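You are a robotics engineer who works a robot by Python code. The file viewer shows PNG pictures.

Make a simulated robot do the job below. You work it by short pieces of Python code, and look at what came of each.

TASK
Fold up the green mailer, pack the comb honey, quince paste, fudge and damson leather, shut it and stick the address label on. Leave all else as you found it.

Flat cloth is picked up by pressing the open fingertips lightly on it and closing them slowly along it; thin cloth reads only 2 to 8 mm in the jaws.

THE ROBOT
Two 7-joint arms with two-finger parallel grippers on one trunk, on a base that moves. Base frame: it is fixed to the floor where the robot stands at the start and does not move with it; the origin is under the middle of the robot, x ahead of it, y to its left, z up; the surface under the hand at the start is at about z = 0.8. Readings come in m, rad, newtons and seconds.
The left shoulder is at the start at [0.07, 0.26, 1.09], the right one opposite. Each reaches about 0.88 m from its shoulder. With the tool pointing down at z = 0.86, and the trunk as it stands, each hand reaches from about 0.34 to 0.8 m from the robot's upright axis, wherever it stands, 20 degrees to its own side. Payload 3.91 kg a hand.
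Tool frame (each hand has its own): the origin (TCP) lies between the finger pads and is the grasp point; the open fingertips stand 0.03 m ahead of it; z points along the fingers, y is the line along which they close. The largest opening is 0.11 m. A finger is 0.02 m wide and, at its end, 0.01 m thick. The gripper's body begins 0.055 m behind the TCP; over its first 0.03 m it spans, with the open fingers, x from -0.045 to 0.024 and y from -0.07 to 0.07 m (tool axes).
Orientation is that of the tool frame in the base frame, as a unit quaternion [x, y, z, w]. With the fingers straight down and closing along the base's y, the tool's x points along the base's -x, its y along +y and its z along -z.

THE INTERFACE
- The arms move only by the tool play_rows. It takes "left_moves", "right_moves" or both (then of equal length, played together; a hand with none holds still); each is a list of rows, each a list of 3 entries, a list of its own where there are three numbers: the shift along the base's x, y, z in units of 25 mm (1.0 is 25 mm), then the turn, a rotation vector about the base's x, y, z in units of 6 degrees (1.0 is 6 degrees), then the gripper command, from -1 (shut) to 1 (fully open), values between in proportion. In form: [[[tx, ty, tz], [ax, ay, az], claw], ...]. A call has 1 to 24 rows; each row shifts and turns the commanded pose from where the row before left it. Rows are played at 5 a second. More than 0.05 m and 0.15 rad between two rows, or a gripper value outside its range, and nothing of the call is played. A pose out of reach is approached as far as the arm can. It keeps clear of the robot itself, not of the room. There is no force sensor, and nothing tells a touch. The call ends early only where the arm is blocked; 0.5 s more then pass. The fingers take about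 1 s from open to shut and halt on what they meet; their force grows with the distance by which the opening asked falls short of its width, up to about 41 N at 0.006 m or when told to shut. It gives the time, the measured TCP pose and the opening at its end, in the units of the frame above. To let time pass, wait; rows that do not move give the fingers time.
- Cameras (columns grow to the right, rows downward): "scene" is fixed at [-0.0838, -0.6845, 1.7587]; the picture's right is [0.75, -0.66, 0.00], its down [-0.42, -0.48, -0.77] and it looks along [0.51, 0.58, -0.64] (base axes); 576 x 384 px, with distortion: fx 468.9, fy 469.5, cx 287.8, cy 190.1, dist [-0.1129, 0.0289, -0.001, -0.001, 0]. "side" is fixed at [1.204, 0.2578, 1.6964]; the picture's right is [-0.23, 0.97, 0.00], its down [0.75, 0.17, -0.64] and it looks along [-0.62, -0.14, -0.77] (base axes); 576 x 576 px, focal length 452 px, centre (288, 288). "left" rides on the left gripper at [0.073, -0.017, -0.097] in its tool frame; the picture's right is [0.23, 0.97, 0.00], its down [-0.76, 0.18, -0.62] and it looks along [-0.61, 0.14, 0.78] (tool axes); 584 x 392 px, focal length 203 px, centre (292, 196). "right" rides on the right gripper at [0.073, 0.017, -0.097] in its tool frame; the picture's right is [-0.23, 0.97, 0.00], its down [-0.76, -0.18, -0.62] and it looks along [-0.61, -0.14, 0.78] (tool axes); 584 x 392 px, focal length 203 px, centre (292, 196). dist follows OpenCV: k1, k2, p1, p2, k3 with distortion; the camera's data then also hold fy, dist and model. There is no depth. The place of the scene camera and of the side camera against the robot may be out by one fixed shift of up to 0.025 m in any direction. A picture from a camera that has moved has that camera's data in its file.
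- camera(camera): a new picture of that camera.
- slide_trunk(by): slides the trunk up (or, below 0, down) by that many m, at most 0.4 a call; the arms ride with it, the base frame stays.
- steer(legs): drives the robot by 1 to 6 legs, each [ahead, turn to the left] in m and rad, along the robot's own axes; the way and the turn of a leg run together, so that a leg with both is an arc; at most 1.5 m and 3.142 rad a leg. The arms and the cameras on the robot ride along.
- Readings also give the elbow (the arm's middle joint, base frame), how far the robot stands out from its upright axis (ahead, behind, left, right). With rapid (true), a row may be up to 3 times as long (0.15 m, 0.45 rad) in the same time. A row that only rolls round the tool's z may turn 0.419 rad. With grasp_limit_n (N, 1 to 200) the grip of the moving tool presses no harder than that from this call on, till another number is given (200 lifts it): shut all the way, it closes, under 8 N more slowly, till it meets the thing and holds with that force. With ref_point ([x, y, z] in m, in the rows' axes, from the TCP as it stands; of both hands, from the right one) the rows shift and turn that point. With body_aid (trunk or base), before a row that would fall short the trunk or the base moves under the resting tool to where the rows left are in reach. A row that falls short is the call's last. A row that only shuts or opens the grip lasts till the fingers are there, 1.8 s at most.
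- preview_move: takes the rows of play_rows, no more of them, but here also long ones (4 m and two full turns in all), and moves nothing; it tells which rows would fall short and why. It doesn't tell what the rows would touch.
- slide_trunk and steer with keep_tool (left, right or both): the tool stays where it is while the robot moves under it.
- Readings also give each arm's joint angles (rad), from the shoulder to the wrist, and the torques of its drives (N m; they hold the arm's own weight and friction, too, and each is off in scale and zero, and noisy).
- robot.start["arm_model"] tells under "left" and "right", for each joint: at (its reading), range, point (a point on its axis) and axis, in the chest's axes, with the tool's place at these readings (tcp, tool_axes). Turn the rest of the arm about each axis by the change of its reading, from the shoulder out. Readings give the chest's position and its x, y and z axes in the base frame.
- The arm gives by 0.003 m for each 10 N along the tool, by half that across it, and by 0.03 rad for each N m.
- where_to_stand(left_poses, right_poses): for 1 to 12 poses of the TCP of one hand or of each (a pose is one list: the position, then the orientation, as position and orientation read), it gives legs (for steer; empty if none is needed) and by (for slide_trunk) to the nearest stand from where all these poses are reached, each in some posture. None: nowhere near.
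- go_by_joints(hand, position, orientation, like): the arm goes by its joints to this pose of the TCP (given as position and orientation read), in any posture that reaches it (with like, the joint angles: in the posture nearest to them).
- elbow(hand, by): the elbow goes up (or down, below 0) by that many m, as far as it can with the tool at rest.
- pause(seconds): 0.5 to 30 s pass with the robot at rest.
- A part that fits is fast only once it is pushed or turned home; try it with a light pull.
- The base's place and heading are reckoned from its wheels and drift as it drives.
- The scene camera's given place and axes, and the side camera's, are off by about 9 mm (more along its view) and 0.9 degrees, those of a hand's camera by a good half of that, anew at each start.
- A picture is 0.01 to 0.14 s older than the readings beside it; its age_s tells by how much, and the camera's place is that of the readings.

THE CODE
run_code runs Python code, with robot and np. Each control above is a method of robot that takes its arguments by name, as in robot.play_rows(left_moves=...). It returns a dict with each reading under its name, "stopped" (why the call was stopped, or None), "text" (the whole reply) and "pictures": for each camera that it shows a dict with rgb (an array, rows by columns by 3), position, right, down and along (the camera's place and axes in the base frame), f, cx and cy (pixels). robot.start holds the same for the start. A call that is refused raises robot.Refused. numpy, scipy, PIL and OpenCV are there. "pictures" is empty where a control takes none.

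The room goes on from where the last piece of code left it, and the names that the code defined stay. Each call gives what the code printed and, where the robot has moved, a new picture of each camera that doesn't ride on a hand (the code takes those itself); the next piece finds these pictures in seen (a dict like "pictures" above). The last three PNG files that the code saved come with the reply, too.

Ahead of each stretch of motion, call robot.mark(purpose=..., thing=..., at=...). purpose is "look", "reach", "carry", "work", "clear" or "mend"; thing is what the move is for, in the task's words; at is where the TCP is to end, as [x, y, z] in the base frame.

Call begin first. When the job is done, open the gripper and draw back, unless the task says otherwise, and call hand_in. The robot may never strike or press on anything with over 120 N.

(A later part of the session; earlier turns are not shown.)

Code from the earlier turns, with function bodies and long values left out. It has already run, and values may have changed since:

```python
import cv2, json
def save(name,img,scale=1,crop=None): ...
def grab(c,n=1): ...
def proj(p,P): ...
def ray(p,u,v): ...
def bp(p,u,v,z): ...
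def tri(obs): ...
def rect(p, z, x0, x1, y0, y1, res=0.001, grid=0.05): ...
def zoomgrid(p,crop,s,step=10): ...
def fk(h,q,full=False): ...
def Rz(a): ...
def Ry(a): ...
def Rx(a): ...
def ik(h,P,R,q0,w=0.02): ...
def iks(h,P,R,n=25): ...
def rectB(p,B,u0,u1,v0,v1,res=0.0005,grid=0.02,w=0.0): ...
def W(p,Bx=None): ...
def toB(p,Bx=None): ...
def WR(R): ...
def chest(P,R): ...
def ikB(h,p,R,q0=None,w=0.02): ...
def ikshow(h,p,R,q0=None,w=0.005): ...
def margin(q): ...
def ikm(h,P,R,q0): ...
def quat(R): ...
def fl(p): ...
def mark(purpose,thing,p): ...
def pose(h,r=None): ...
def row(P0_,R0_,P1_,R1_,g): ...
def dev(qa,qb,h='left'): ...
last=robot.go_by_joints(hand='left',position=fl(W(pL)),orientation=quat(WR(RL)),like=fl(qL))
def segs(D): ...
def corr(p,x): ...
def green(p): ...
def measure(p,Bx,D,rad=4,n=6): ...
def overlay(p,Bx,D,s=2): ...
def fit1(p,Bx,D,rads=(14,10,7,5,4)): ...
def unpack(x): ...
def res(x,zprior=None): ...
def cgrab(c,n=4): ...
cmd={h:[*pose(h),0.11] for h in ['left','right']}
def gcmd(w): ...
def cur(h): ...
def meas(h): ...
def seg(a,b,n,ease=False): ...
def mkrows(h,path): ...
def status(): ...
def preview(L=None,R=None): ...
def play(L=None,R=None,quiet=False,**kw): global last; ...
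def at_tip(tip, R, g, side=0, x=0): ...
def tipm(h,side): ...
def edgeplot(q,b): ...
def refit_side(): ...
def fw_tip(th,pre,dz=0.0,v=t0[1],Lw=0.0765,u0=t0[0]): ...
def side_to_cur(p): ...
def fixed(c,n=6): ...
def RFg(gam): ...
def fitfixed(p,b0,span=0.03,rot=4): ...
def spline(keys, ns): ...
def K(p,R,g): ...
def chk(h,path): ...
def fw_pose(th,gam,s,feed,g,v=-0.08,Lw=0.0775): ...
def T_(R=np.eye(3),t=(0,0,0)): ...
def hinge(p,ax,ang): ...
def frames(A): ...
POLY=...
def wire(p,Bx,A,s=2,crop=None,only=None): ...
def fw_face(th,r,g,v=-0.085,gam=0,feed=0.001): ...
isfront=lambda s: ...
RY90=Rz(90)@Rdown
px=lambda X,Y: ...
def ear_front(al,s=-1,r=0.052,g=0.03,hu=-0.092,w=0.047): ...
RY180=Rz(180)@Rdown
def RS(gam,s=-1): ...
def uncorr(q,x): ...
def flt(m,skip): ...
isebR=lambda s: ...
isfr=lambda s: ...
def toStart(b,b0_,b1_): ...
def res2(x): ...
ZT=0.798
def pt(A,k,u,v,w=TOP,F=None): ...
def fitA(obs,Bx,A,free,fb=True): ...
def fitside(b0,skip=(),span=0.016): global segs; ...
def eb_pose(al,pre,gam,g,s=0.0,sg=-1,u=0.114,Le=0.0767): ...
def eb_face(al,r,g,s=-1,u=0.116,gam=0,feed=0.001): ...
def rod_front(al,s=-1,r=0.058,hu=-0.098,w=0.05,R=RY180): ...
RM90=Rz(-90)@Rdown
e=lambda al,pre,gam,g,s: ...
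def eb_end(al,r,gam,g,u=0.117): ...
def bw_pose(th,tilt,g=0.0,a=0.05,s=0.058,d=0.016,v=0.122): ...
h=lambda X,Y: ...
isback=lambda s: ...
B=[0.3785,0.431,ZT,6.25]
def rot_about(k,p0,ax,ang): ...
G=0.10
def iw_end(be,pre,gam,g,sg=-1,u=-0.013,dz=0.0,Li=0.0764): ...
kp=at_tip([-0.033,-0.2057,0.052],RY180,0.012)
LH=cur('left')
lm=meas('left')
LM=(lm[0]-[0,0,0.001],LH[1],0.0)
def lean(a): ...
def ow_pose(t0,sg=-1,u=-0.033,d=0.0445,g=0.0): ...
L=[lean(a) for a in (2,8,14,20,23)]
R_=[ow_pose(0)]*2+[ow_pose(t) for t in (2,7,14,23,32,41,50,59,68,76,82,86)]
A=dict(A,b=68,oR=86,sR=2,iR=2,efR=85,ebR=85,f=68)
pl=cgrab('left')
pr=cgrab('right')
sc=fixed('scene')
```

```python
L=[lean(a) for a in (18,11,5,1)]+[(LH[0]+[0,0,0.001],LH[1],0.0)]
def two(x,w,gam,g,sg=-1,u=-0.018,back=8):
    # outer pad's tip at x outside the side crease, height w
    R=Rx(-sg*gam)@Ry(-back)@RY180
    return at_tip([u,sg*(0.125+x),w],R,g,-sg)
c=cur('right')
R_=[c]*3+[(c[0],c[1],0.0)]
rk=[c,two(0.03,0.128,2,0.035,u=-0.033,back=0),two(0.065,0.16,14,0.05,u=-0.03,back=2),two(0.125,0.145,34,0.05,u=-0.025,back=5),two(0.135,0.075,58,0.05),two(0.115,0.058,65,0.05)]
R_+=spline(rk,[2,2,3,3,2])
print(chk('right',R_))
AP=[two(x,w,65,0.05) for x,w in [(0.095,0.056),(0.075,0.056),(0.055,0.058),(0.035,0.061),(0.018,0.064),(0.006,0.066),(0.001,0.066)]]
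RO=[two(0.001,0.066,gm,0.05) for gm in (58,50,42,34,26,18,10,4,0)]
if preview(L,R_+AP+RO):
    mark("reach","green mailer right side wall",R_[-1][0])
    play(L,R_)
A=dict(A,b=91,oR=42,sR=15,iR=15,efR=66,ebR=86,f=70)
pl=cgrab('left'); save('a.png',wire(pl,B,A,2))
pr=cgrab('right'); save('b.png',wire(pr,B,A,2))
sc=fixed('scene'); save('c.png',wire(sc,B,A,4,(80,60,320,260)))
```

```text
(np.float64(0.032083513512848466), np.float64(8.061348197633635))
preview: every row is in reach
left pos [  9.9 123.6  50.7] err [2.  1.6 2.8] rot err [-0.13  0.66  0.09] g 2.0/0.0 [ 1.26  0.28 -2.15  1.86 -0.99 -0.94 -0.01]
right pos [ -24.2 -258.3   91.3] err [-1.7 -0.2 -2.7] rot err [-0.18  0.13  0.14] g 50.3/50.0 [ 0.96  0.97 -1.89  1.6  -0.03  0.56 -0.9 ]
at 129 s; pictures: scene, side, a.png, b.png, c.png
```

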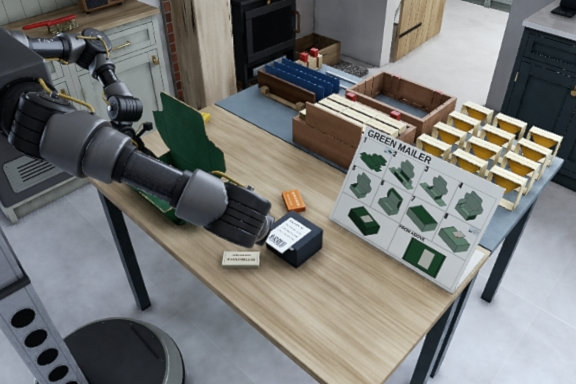

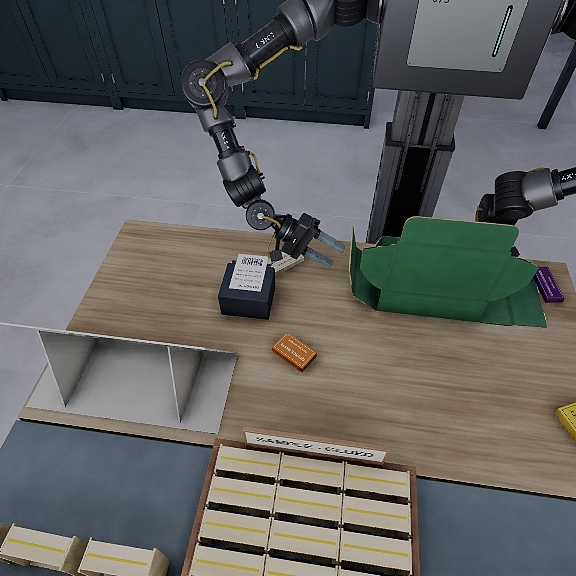

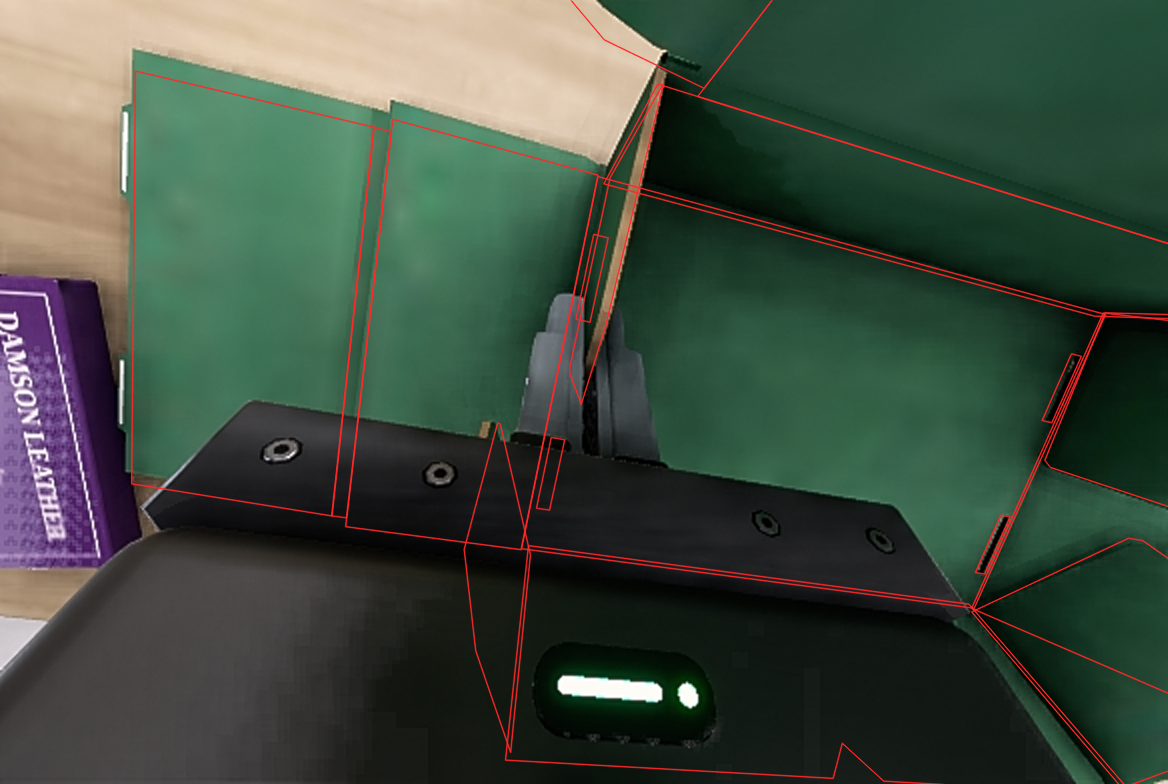

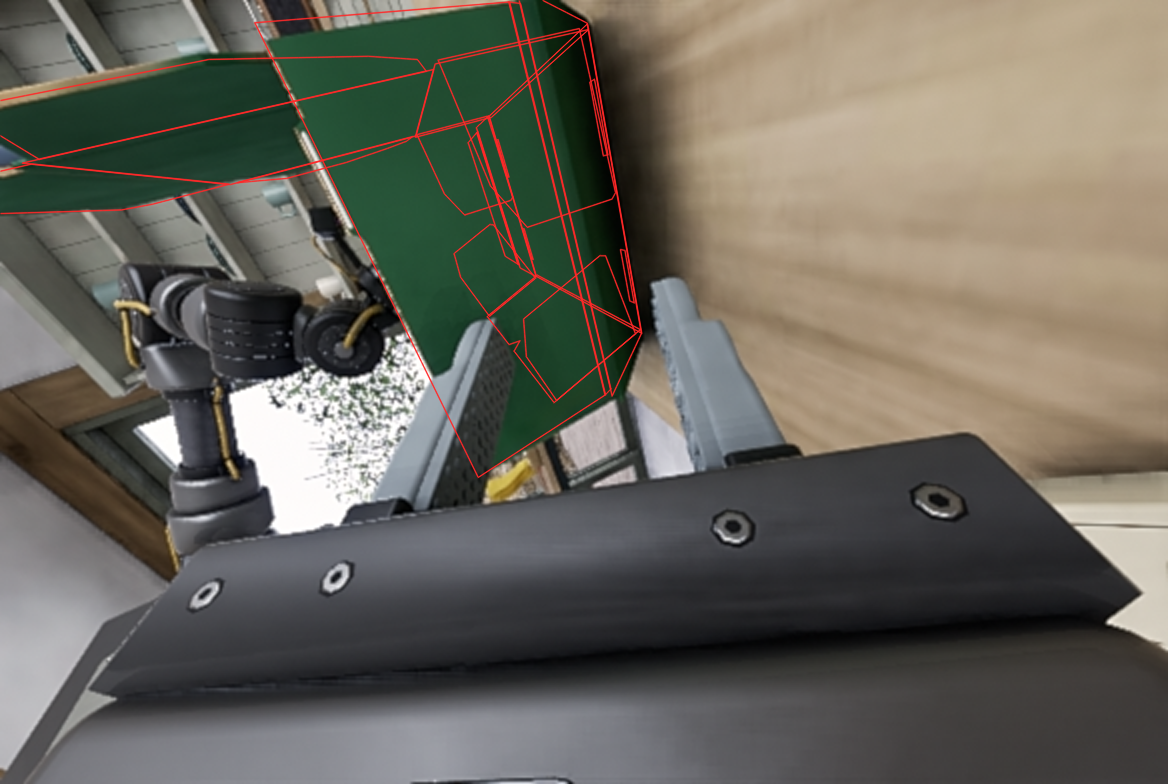

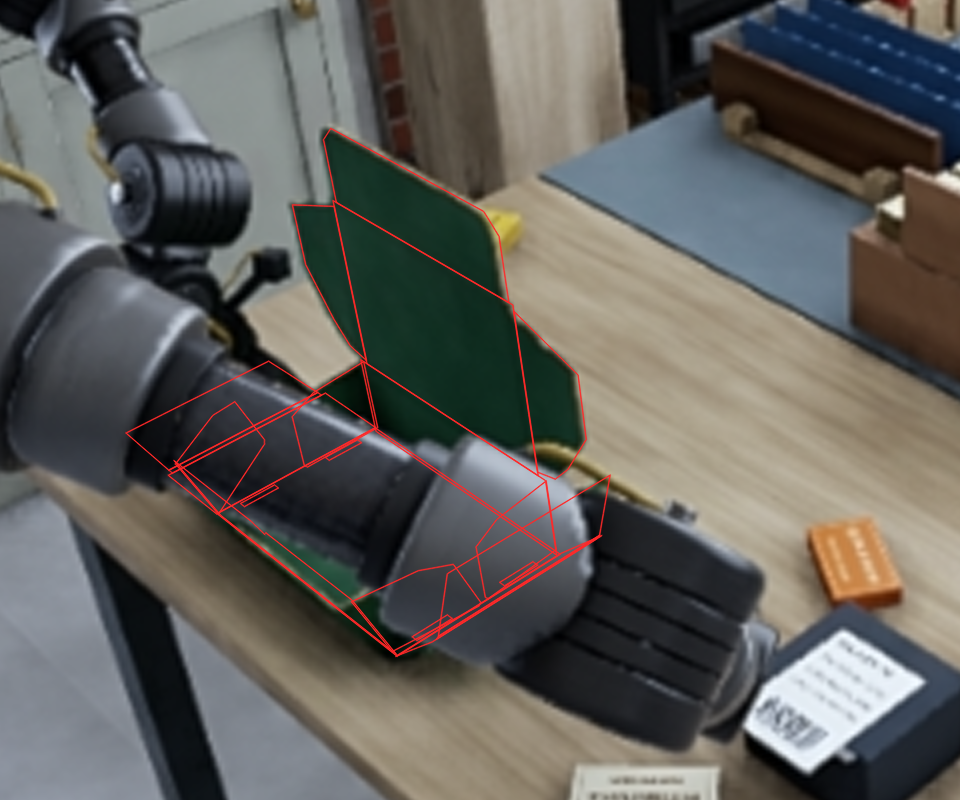

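```python
B=[0.380,0.4315,ZT,5.7]
lm=meas('left'); LM=(lm[0]-[0,0,0.0005],cur('left')[1],0.0)
L=[lean(1.5),lean(3)]
T=lambda x,w,gm,g,bk=24,u=0.022:two(x,w,gm,g,u=u,back=bk)
AP=[T(0.102,0.056,65,0.05,14,0.0),T(0.088,0.054,65,0.05,20,0.015)]+[T(x,w,65,0.05) for x,w in [(0.072,0.054),(0.055,0.057),(0.037,0.061),(0.02,0.064),(0.008,0.066),(0.001,0.066)]]
RO=[T(0.001,0.066,gm,0.05) for gm in (58,50,42,34,26,18,10,4,0)]
print(chk('right',AP+RO))
if preview(L,AP+RO):
    mark("work","green mailer right side wall",AP[-1][0])
    play(L,AP)
print(tipm('right',1),tipm('right',-1),last['right_joint torques'])
A=dict(A,b=88,oR=89,sR=22,iR=22,efR=89,ebR=89,f=70)
pl=cgrab('left'); save('a.png',wire(pl,B,A,2))
pr=cgrab('right'); save('b.png',wire(pr,B,A,2))
```

```text
(np.float64(0.019864697127797305), np.float64(8.000000000000007))
preview: every row is in reach
left pos [  9.5 124.3  54.6] err [-0.3  1.   0.6] rot err [-0.04 -0.23  0.1 ] g 2.0/0.0 [ 1.28  0.29 -2.14  1.86 -0.99 -0.88 -0.02]
right pos [   8.5 -143.4   99.2] err [-0.5 -1.4 -1.8] rot err [-0.19 -0.03 -0.13] g 50.3/50.0 [ 0.83  0.8  -1.8   1.77  0.2   0.03 -0.9 ]
[ 0.0216 -0.1276  0.064 ] [ 0.0216 -0.1062  0.1095] [10.8, 2.28, 5.22, 4.26, 1.36, 0.7, -0.24]
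at 131 s; pictures: scene, side, a.png, b.png
```

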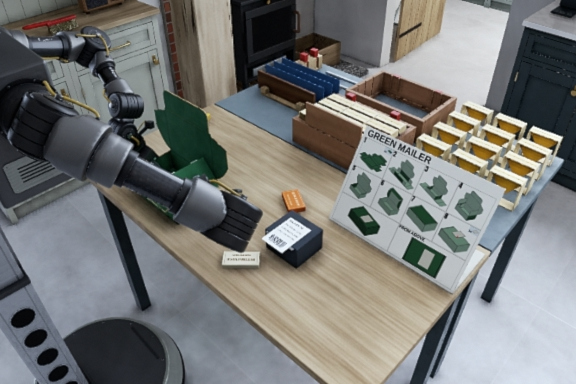

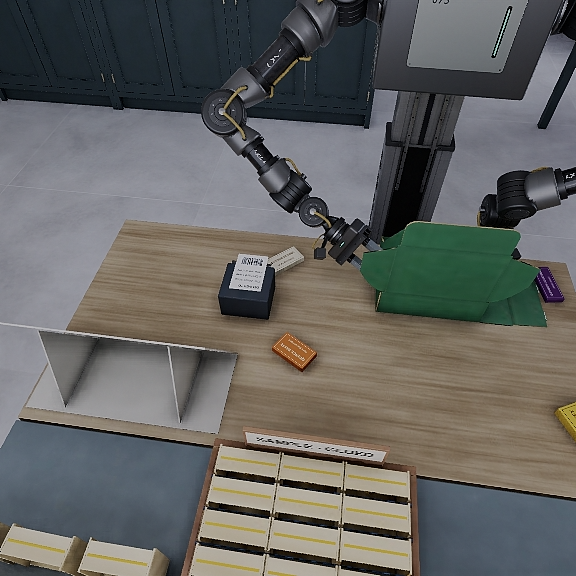

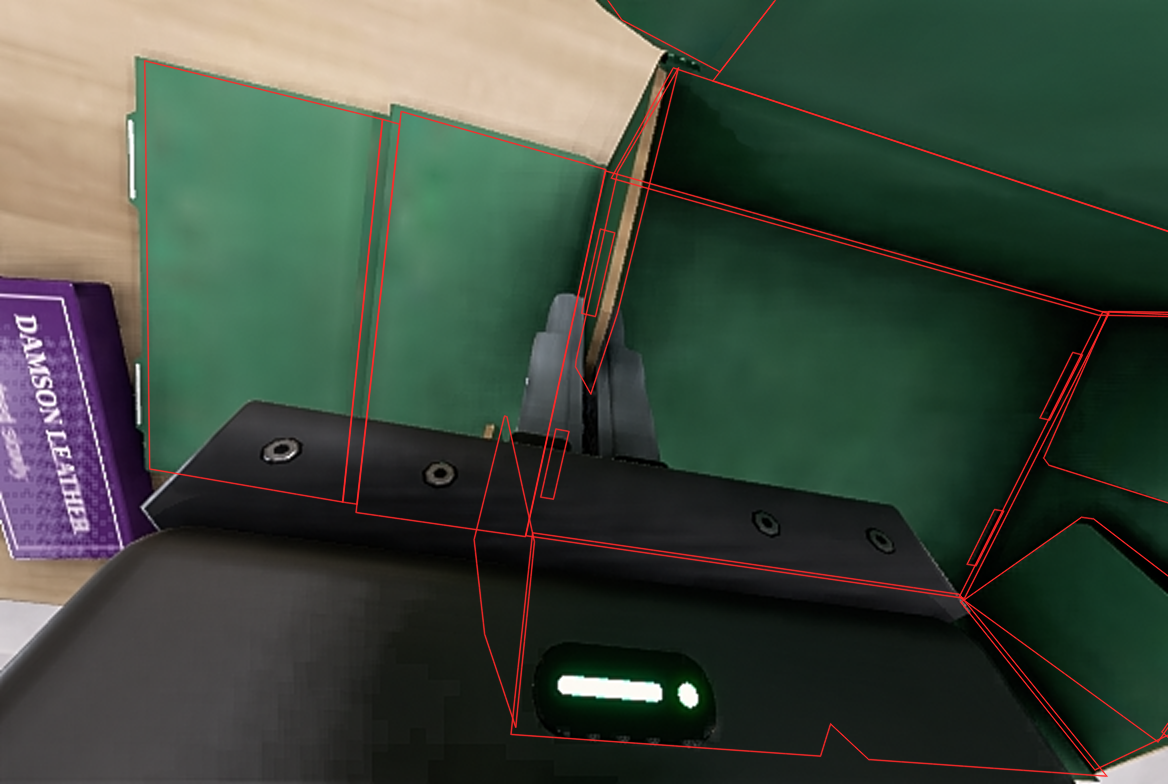

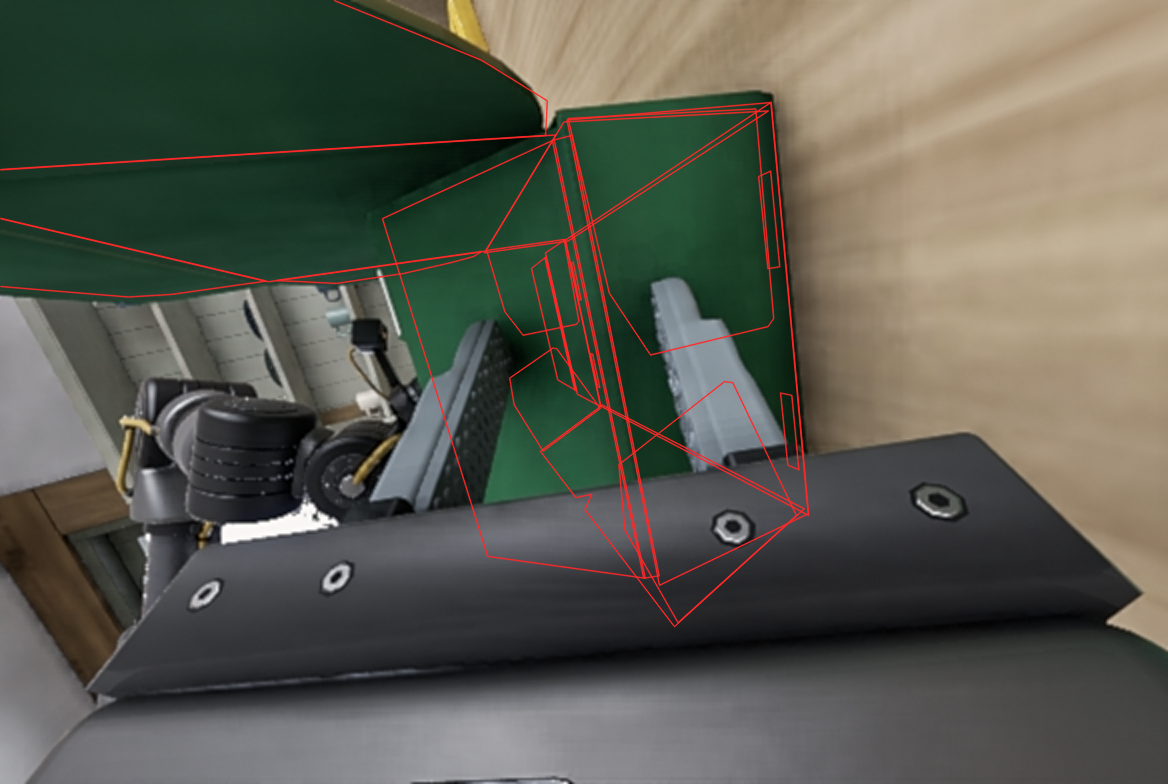

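```python
B=[*W([0.0005,0.0025,0])[:2],ZT,5.8]
RO=[T(0.0005+0.004*np.sin(np.radians(gm)),0.064,gm,0.05) for gm in (58,50,42,34,26,18,10,4,0)]
if preview(R=RO):
    mark("work","green mailer right inner wall",RO[-1][0])
    play(R=RO)
print(tipm('right',1),tipm('right',-1),last['right_joint torques'])
A=dict(A,b=88,oR=89,sR=56,iR=56,efR=89,ebR=89,f=80)
pl=cgrab('left'); save('a.png',wire(pl,B,A,2))
pr=cgrab('right'); save('b.png',wire(pr,B,A,2))
sc=fixed('scene'); save('c.png',sc,6,(100,110,260,250))
```

```text
preview: every row is in reach
STOPPED stopped in row 8 (right hand): the arm was blocked; the commanded pose is now the measured one
left pos [ 12.4 125.8  54.3] err [2.9 5.  0.3] rot err [ 0.17 -0.38  1.79] g 1.9/0.0 [ 1.28  0.29 -2.13  1.86 -1.02 -0.88  0.02]
right pos [   9.3 -114.8  117.3] err [0. 0. 0.] rot err [0. 0. 0.] g 52.5/50.0 [ 1.26  0.42 -1.89  2.   -0.88 -0.86 -0.23]
[ 0.0232 -0.1326  0.0826] [ 0.023  -0.0819  0.0962] [13.71, -0.7, 4.54, 2.02, 0.16, 0.08, -0.27]
at 133 s; pictures: scene, side, a.png, b.png, c.png
```

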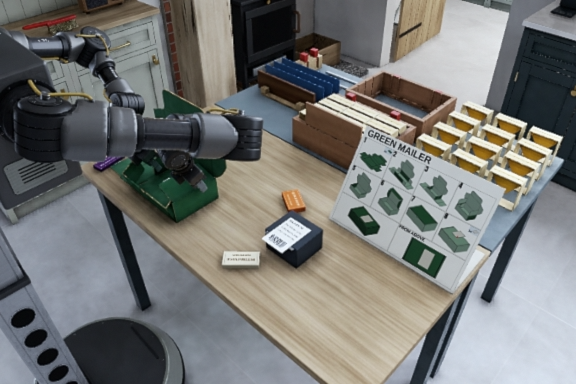

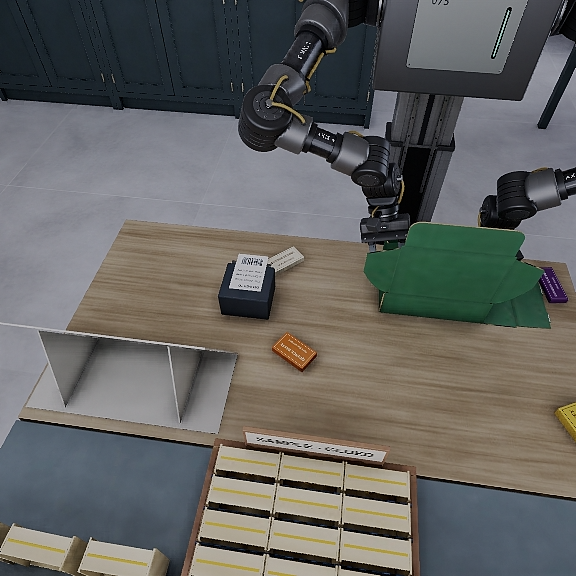

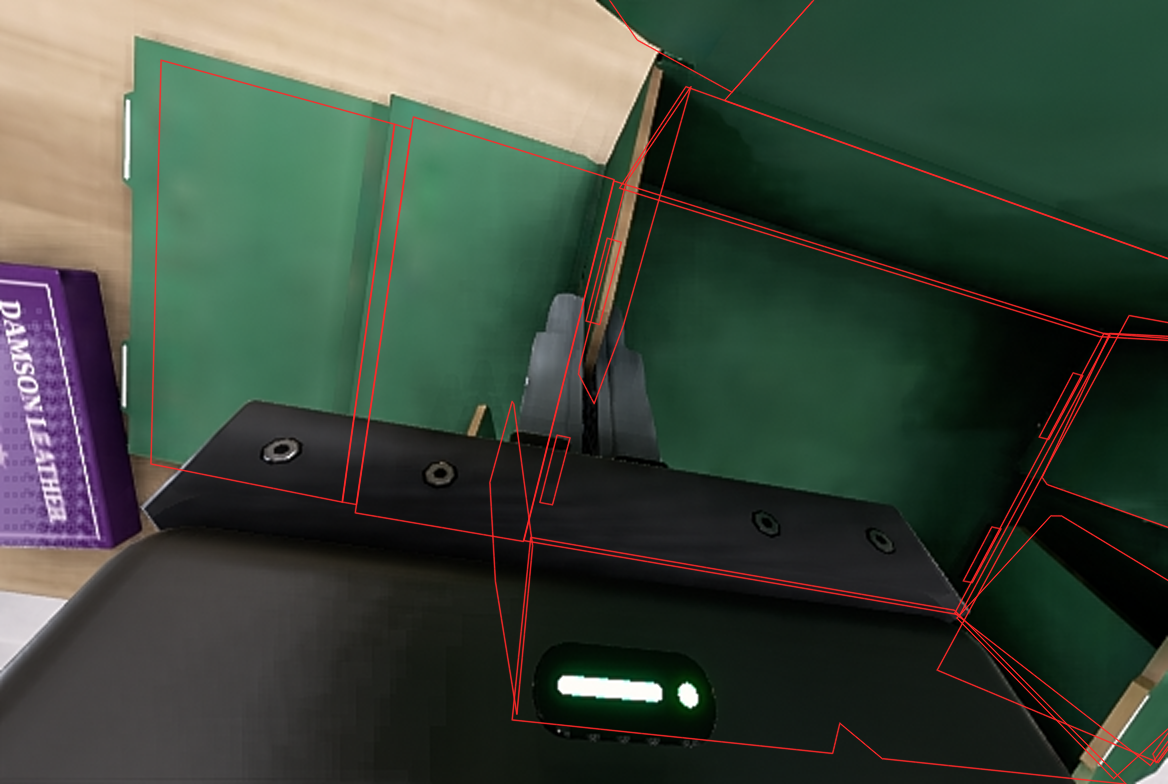

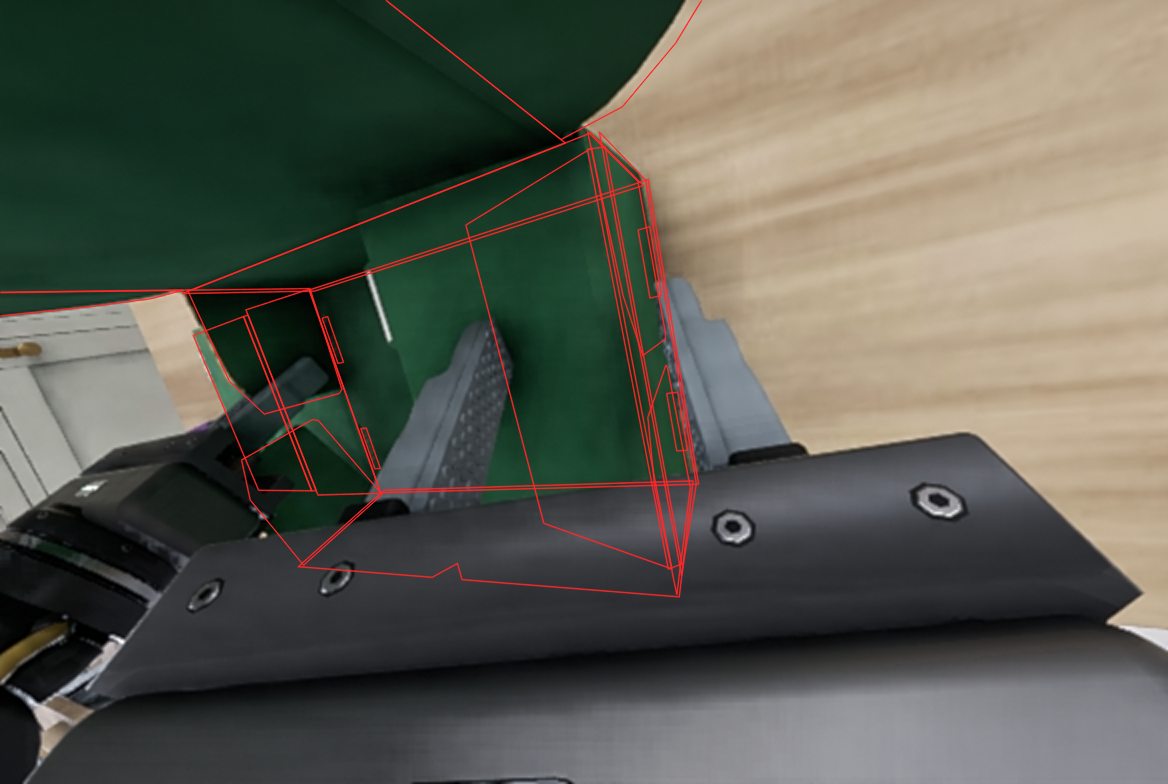

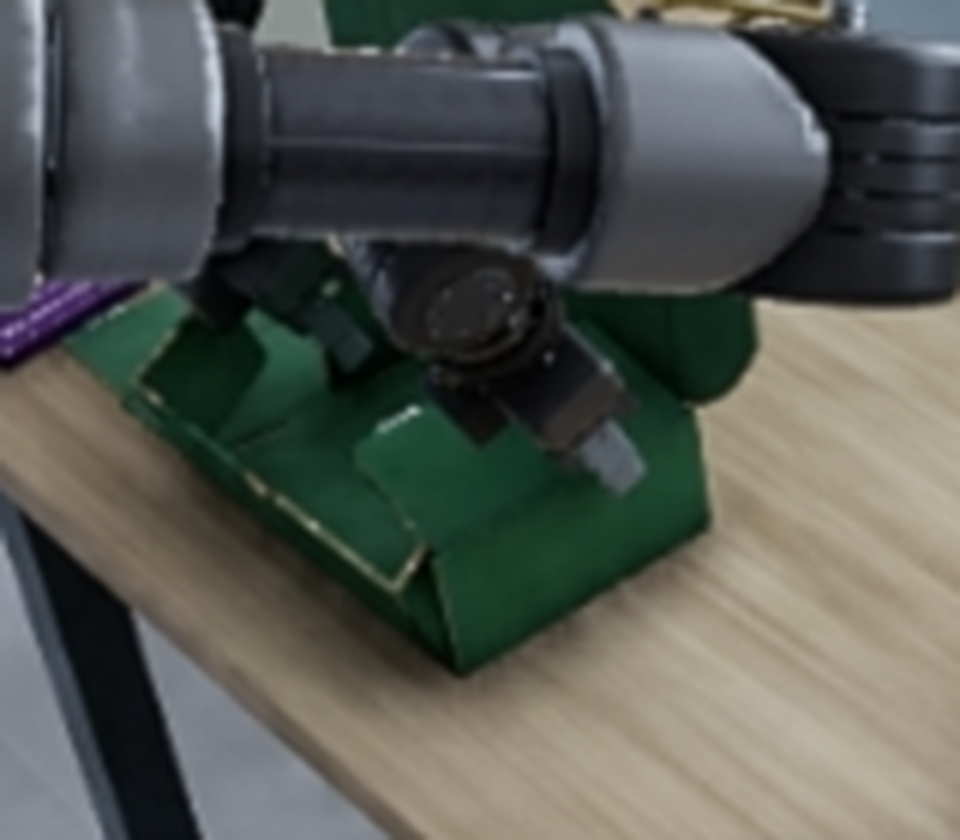

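```python
for h_ in cmd: cmd[h_]=[*pose(h_),cmd[h_][2]]
h=lambda X,Y:(X/2,Y/2)
Bn,A=fitA([(pl,'iL',75,283.4,*h(134,36)),(pl,'oL',81.5,201.5,*h(391,94)),(pl,'base',81,123,*h(600,165)),(pl,'iL',-75,283.4,*h(128,452)),(pl,'b',157.5,122,*h(660,55))],B,A,['b'])
Bs_=fitside(Bn,[isfr,isback,lambda s:s[0][1]<0],span=0.004)
def bright(p,gam=0.55):
    q=dict(p); q['rgb']=255*(np.asarray(p['rgb'],float)/255)**gam; return q
pr=cgrab('right',10); save('a.png',zoomgrid(bright(pr),(20,130,220,330),6))
pl=cgrab('left',10); save('b.png',wire(bright(pl),Bn,dict(A,sR=38,iR=38,f=68,efR=110),2))
```

```text
[0.3834 0.4425 0.798  5.6537] {'b': 88.4} [ 0.6  0.2  0.9  1.2  1.2 -0.1  0.4 -1.2 -1.8 -0.5]
(array([0.3832, 0.4413, 0.8   , 6.8643]), 12, np.float64(0.24385463501994653))
at 133 s; pictures: a.png, b.png
```

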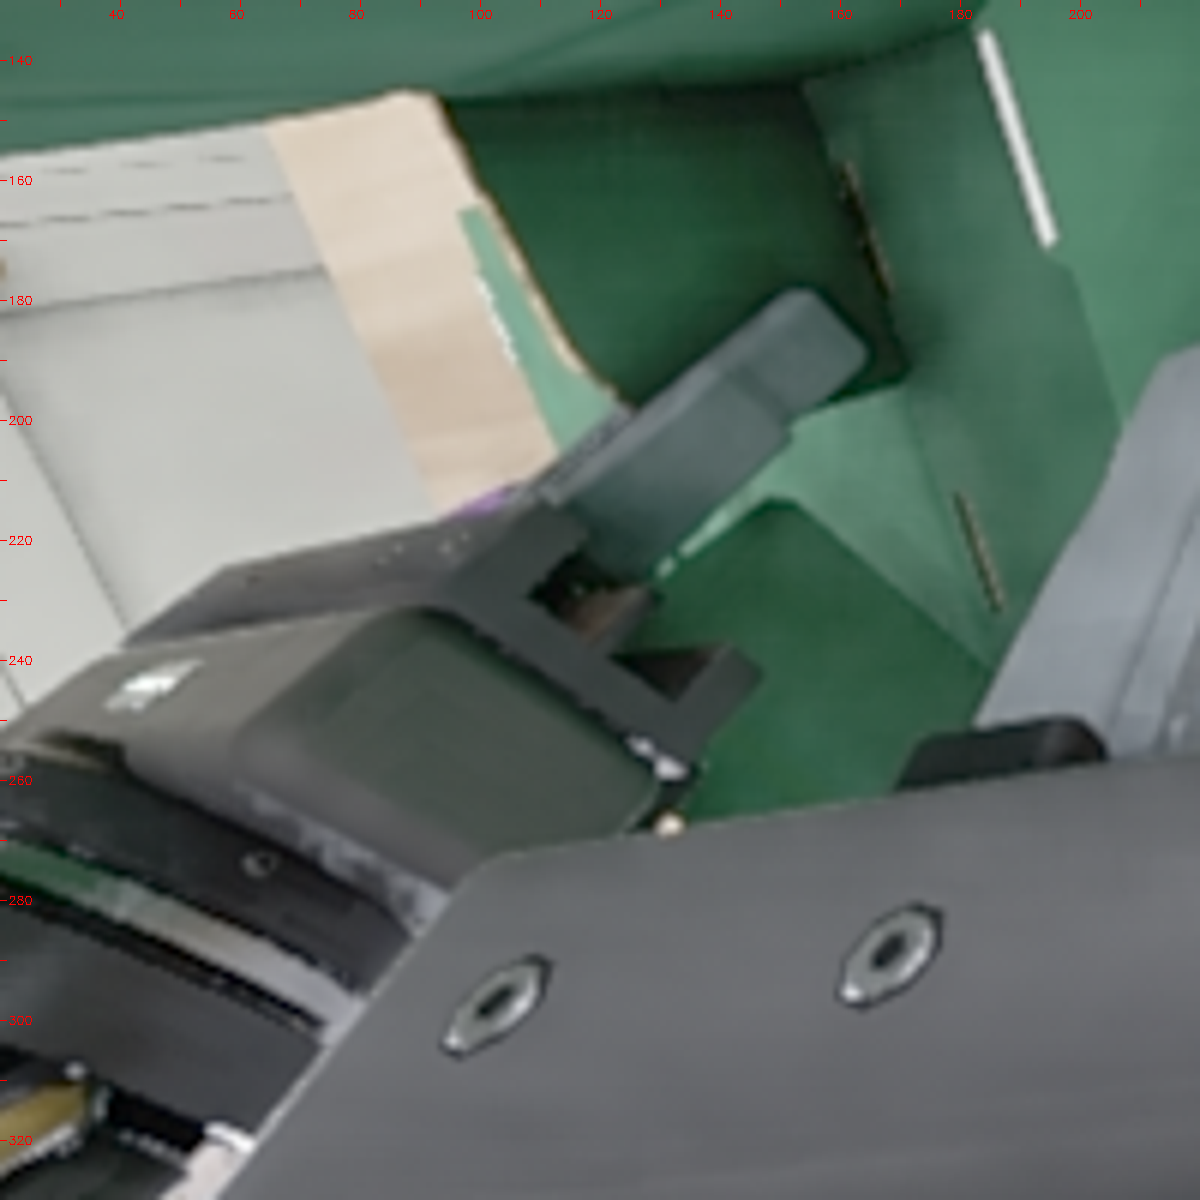

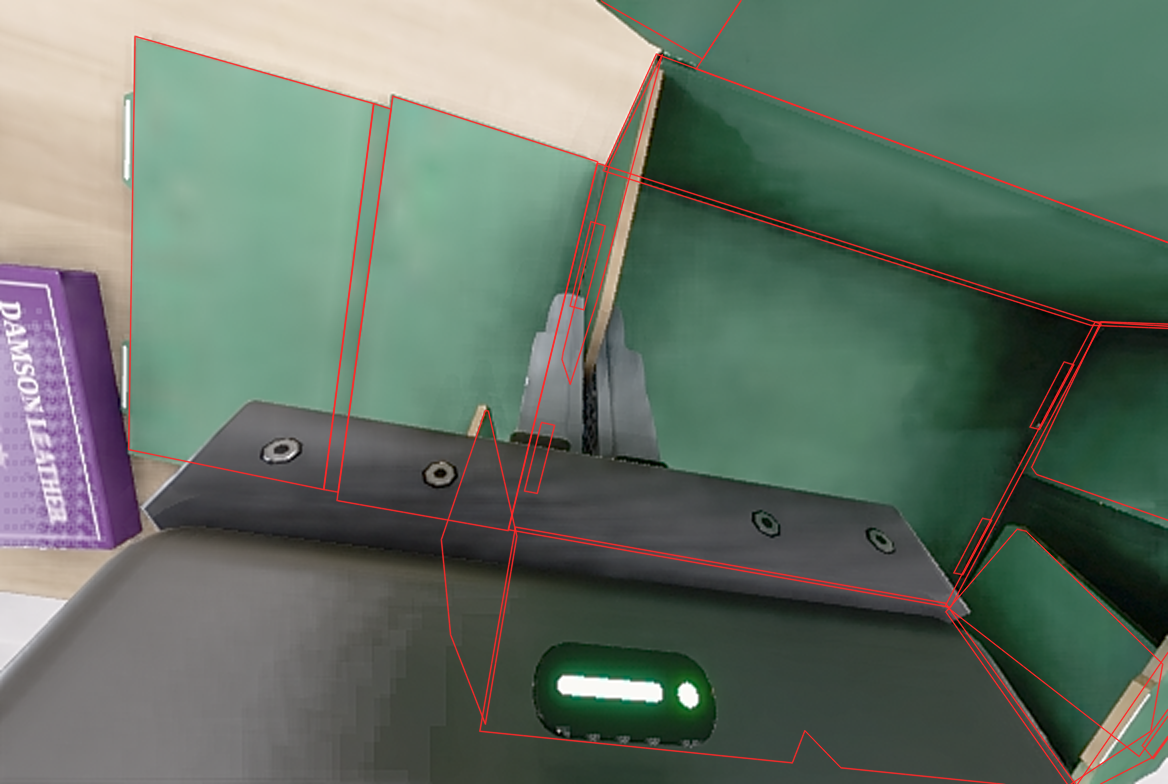

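```python
import inspect
B=Bn
print(B, A)
status()
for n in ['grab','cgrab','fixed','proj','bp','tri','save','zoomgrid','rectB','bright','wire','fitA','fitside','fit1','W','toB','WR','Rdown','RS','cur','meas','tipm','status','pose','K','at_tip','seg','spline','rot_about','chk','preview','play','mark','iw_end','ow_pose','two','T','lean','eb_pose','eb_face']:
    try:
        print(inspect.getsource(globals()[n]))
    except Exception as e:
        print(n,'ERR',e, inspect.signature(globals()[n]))
```

```text
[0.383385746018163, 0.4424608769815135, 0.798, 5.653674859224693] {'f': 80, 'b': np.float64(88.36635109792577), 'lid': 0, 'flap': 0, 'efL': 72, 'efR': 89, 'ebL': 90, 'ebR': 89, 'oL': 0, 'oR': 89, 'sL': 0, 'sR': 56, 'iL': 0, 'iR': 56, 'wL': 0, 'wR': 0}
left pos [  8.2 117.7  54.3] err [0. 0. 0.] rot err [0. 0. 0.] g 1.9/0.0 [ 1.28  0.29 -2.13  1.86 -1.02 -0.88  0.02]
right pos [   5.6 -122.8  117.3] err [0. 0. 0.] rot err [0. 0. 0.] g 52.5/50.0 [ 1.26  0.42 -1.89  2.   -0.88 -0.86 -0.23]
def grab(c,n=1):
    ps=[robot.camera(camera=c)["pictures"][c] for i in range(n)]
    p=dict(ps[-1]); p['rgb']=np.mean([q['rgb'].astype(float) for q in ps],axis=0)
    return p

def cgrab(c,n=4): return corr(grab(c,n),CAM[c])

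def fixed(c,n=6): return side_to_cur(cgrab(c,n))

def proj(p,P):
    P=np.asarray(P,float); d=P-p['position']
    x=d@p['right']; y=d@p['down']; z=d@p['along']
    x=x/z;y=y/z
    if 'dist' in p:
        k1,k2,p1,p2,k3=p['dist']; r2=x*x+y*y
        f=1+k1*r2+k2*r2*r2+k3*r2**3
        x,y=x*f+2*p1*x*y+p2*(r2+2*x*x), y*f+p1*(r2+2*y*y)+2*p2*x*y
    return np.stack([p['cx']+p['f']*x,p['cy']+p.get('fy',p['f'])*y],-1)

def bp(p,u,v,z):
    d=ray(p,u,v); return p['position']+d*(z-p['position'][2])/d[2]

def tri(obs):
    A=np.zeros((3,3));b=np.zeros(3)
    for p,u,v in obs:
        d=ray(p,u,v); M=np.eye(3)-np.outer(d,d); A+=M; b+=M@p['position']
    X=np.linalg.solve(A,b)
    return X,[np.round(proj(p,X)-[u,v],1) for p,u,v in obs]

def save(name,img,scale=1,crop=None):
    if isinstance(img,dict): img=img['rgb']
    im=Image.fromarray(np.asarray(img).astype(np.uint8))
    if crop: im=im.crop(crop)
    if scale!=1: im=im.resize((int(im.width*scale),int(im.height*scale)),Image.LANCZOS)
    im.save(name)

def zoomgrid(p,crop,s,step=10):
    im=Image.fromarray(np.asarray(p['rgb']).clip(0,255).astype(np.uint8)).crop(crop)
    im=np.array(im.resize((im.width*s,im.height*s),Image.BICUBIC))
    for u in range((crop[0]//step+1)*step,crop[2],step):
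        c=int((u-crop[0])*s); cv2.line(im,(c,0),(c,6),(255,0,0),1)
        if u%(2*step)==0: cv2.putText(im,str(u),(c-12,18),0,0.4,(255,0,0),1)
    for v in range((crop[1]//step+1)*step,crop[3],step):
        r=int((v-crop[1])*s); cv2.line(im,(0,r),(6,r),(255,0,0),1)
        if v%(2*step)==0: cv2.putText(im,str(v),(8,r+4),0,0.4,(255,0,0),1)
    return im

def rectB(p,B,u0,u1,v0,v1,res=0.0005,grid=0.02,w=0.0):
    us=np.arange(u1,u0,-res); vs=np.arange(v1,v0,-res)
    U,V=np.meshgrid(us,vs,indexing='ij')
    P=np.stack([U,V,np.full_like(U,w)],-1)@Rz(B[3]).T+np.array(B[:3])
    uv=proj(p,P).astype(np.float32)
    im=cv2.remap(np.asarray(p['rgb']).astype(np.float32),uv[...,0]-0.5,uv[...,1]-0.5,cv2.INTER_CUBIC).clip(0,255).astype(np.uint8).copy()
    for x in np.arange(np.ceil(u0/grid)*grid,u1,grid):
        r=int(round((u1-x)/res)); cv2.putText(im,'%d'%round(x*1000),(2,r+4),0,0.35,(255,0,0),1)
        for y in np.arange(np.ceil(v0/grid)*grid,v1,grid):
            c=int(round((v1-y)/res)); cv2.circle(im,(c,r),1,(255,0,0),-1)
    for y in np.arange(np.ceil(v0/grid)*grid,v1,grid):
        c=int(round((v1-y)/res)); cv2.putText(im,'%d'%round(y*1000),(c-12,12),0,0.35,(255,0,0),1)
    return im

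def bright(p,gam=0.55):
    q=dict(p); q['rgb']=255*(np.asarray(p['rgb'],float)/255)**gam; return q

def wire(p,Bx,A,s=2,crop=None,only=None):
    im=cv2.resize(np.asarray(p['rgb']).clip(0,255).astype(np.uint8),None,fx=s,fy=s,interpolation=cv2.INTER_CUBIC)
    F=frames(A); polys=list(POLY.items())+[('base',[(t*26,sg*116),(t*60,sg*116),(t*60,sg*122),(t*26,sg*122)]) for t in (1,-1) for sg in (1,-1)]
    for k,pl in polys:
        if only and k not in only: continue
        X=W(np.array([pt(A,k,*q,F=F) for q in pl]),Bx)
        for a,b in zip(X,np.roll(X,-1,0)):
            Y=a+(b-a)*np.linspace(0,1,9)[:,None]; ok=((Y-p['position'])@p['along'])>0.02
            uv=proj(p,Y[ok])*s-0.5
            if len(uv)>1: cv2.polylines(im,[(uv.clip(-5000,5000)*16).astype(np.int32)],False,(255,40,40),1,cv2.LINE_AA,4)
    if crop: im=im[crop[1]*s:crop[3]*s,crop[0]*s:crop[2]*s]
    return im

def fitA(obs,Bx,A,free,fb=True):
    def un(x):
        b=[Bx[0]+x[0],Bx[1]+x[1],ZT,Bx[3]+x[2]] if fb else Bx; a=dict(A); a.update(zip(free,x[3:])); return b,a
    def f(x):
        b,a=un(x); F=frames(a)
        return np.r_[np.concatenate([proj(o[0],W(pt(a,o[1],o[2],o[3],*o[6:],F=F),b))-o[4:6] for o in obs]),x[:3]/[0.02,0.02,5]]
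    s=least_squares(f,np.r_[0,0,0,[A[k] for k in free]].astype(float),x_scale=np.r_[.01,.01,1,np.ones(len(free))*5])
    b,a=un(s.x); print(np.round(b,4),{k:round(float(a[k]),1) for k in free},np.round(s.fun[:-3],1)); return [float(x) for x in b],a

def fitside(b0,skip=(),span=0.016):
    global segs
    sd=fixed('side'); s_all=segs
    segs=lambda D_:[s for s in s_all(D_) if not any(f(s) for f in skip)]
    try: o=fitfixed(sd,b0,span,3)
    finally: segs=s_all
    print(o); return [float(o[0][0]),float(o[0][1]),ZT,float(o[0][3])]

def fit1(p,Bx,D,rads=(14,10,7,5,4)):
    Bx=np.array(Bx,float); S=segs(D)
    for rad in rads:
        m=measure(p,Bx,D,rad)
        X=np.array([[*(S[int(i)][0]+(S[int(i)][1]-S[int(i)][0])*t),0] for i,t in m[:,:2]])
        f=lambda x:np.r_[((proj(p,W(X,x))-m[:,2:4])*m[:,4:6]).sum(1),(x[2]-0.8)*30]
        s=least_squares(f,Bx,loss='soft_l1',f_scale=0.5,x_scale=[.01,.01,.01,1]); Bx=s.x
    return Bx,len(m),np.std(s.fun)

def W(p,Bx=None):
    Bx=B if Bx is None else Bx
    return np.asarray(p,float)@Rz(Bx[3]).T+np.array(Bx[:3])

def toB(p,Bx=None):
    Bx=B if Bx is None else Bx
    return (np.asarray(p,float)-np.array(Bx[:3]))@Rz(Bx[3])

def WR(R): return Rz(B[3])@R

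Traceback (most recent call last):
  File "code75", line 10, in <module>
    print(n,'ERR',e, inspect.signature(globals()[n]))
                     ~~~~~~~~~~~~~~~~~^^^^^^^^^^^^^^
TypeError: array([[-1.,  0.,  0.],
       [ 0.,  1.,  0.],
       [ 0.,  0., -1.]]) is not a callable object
at 133 s; pictures: none, as the robot has not moved
```

```python
print(POLY)
print(RY180,RY90,RM90)
sd=fixed('side'); sc=fixed('scene'); cl=cgrab('left'); cr=cgrab('right')
save('a.png',np.hstack([cv2.resize(bright(cl)['rgb'],None,fx=1.5,fy=1.5),cv2.resize(bright(cr)['rgb'],None,fx=1.5,fy=1.5)]))
save('b.png',bright(sd,0.7),2)
save('c.png',bright(sc,0.7),2)
```

```text
{'base': [(-81, -125), (81, -125), (81, 125), (-81, 125)], 'f': [(-81, -122), (-157.6, -122), (-157.6, -10), (-147.6, 0), (-157.6, 10), (-157.6, 122), (-81, 122)], 'b': [(81, -122), (157.5, -122), (157.5, 122), (81, 122)], 'lid': [(157.5, -113), (316, -113), (316, 113), (157.5, 113)], 'flap': [(316, -108.4), (372, -108.4), (386.8, -94), (386.8, 94), (372, 108.4), (316, 108.4)], 'efL': [(-85, 122), (-85, 196), (-88, 198.6), (-140, 198.6), (-151.6, 175), (-155.4, 122)], 'ebL': [(85, 122), (85, 196), (88, 198.6), (140, 198.6), (151.6, 175), (155.4, 122)], 'oL': [(-81.5, 125), (81.5, 125), (81.5, 201.5), (-81.5, 201.5)], 'sL': [(-77.3, 201.5), (77.3, 201.5), (77.3, 207.5), (-77.3, 207.5)], 'iL': [(-77.3, 207.5), (77.3, 207.5), (75, 283.4), (-75, 283.4)], 'wL': [(161, 113), (166, 135), (185, 153), (228, 180.7), (286, 180.7), (310.7, 113)], 'efR': [(-85, -122), (-85, -196), (-88, -198.6), (-140, -198.6), (-151.6, -175), (-155.4, -122)], 'ebR': [(85, -122), (85, -196), (88, -198.6), (140, -198.6), (151.6, -175), (155.4, -122)], 'oR': [(-81.5, -125), (81.5, -125), (81.5, -201.5), (-81.5, -201.5)], 'sR': [(-77.3, -201.5), (77.3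, -201.5), (77.3, -207.5), (-77.3, -207.5)], 'iR': [(-77.3, -207.5), (77.3, -207.5), (75, -283.4), (-75, -283.4)], 'wR': [(161, -113), (166, -135), (185, -153), (228, -180.7), (286, -180.7), (310.7, -113)]}
[[ 1. -0.  0.]
 [-0. -1.  0.]
 [ 0.  0. -1.]] [[-0. -1.  0.]
 [-1.  0.  0.]
 [ 0.  0. -1.]] [[-0.  1.  0.]
 [ 1.  0.  0.]
 [ 0.  0. -1.]]
at 133 s; pictures: a.png, b.png, c.png
```

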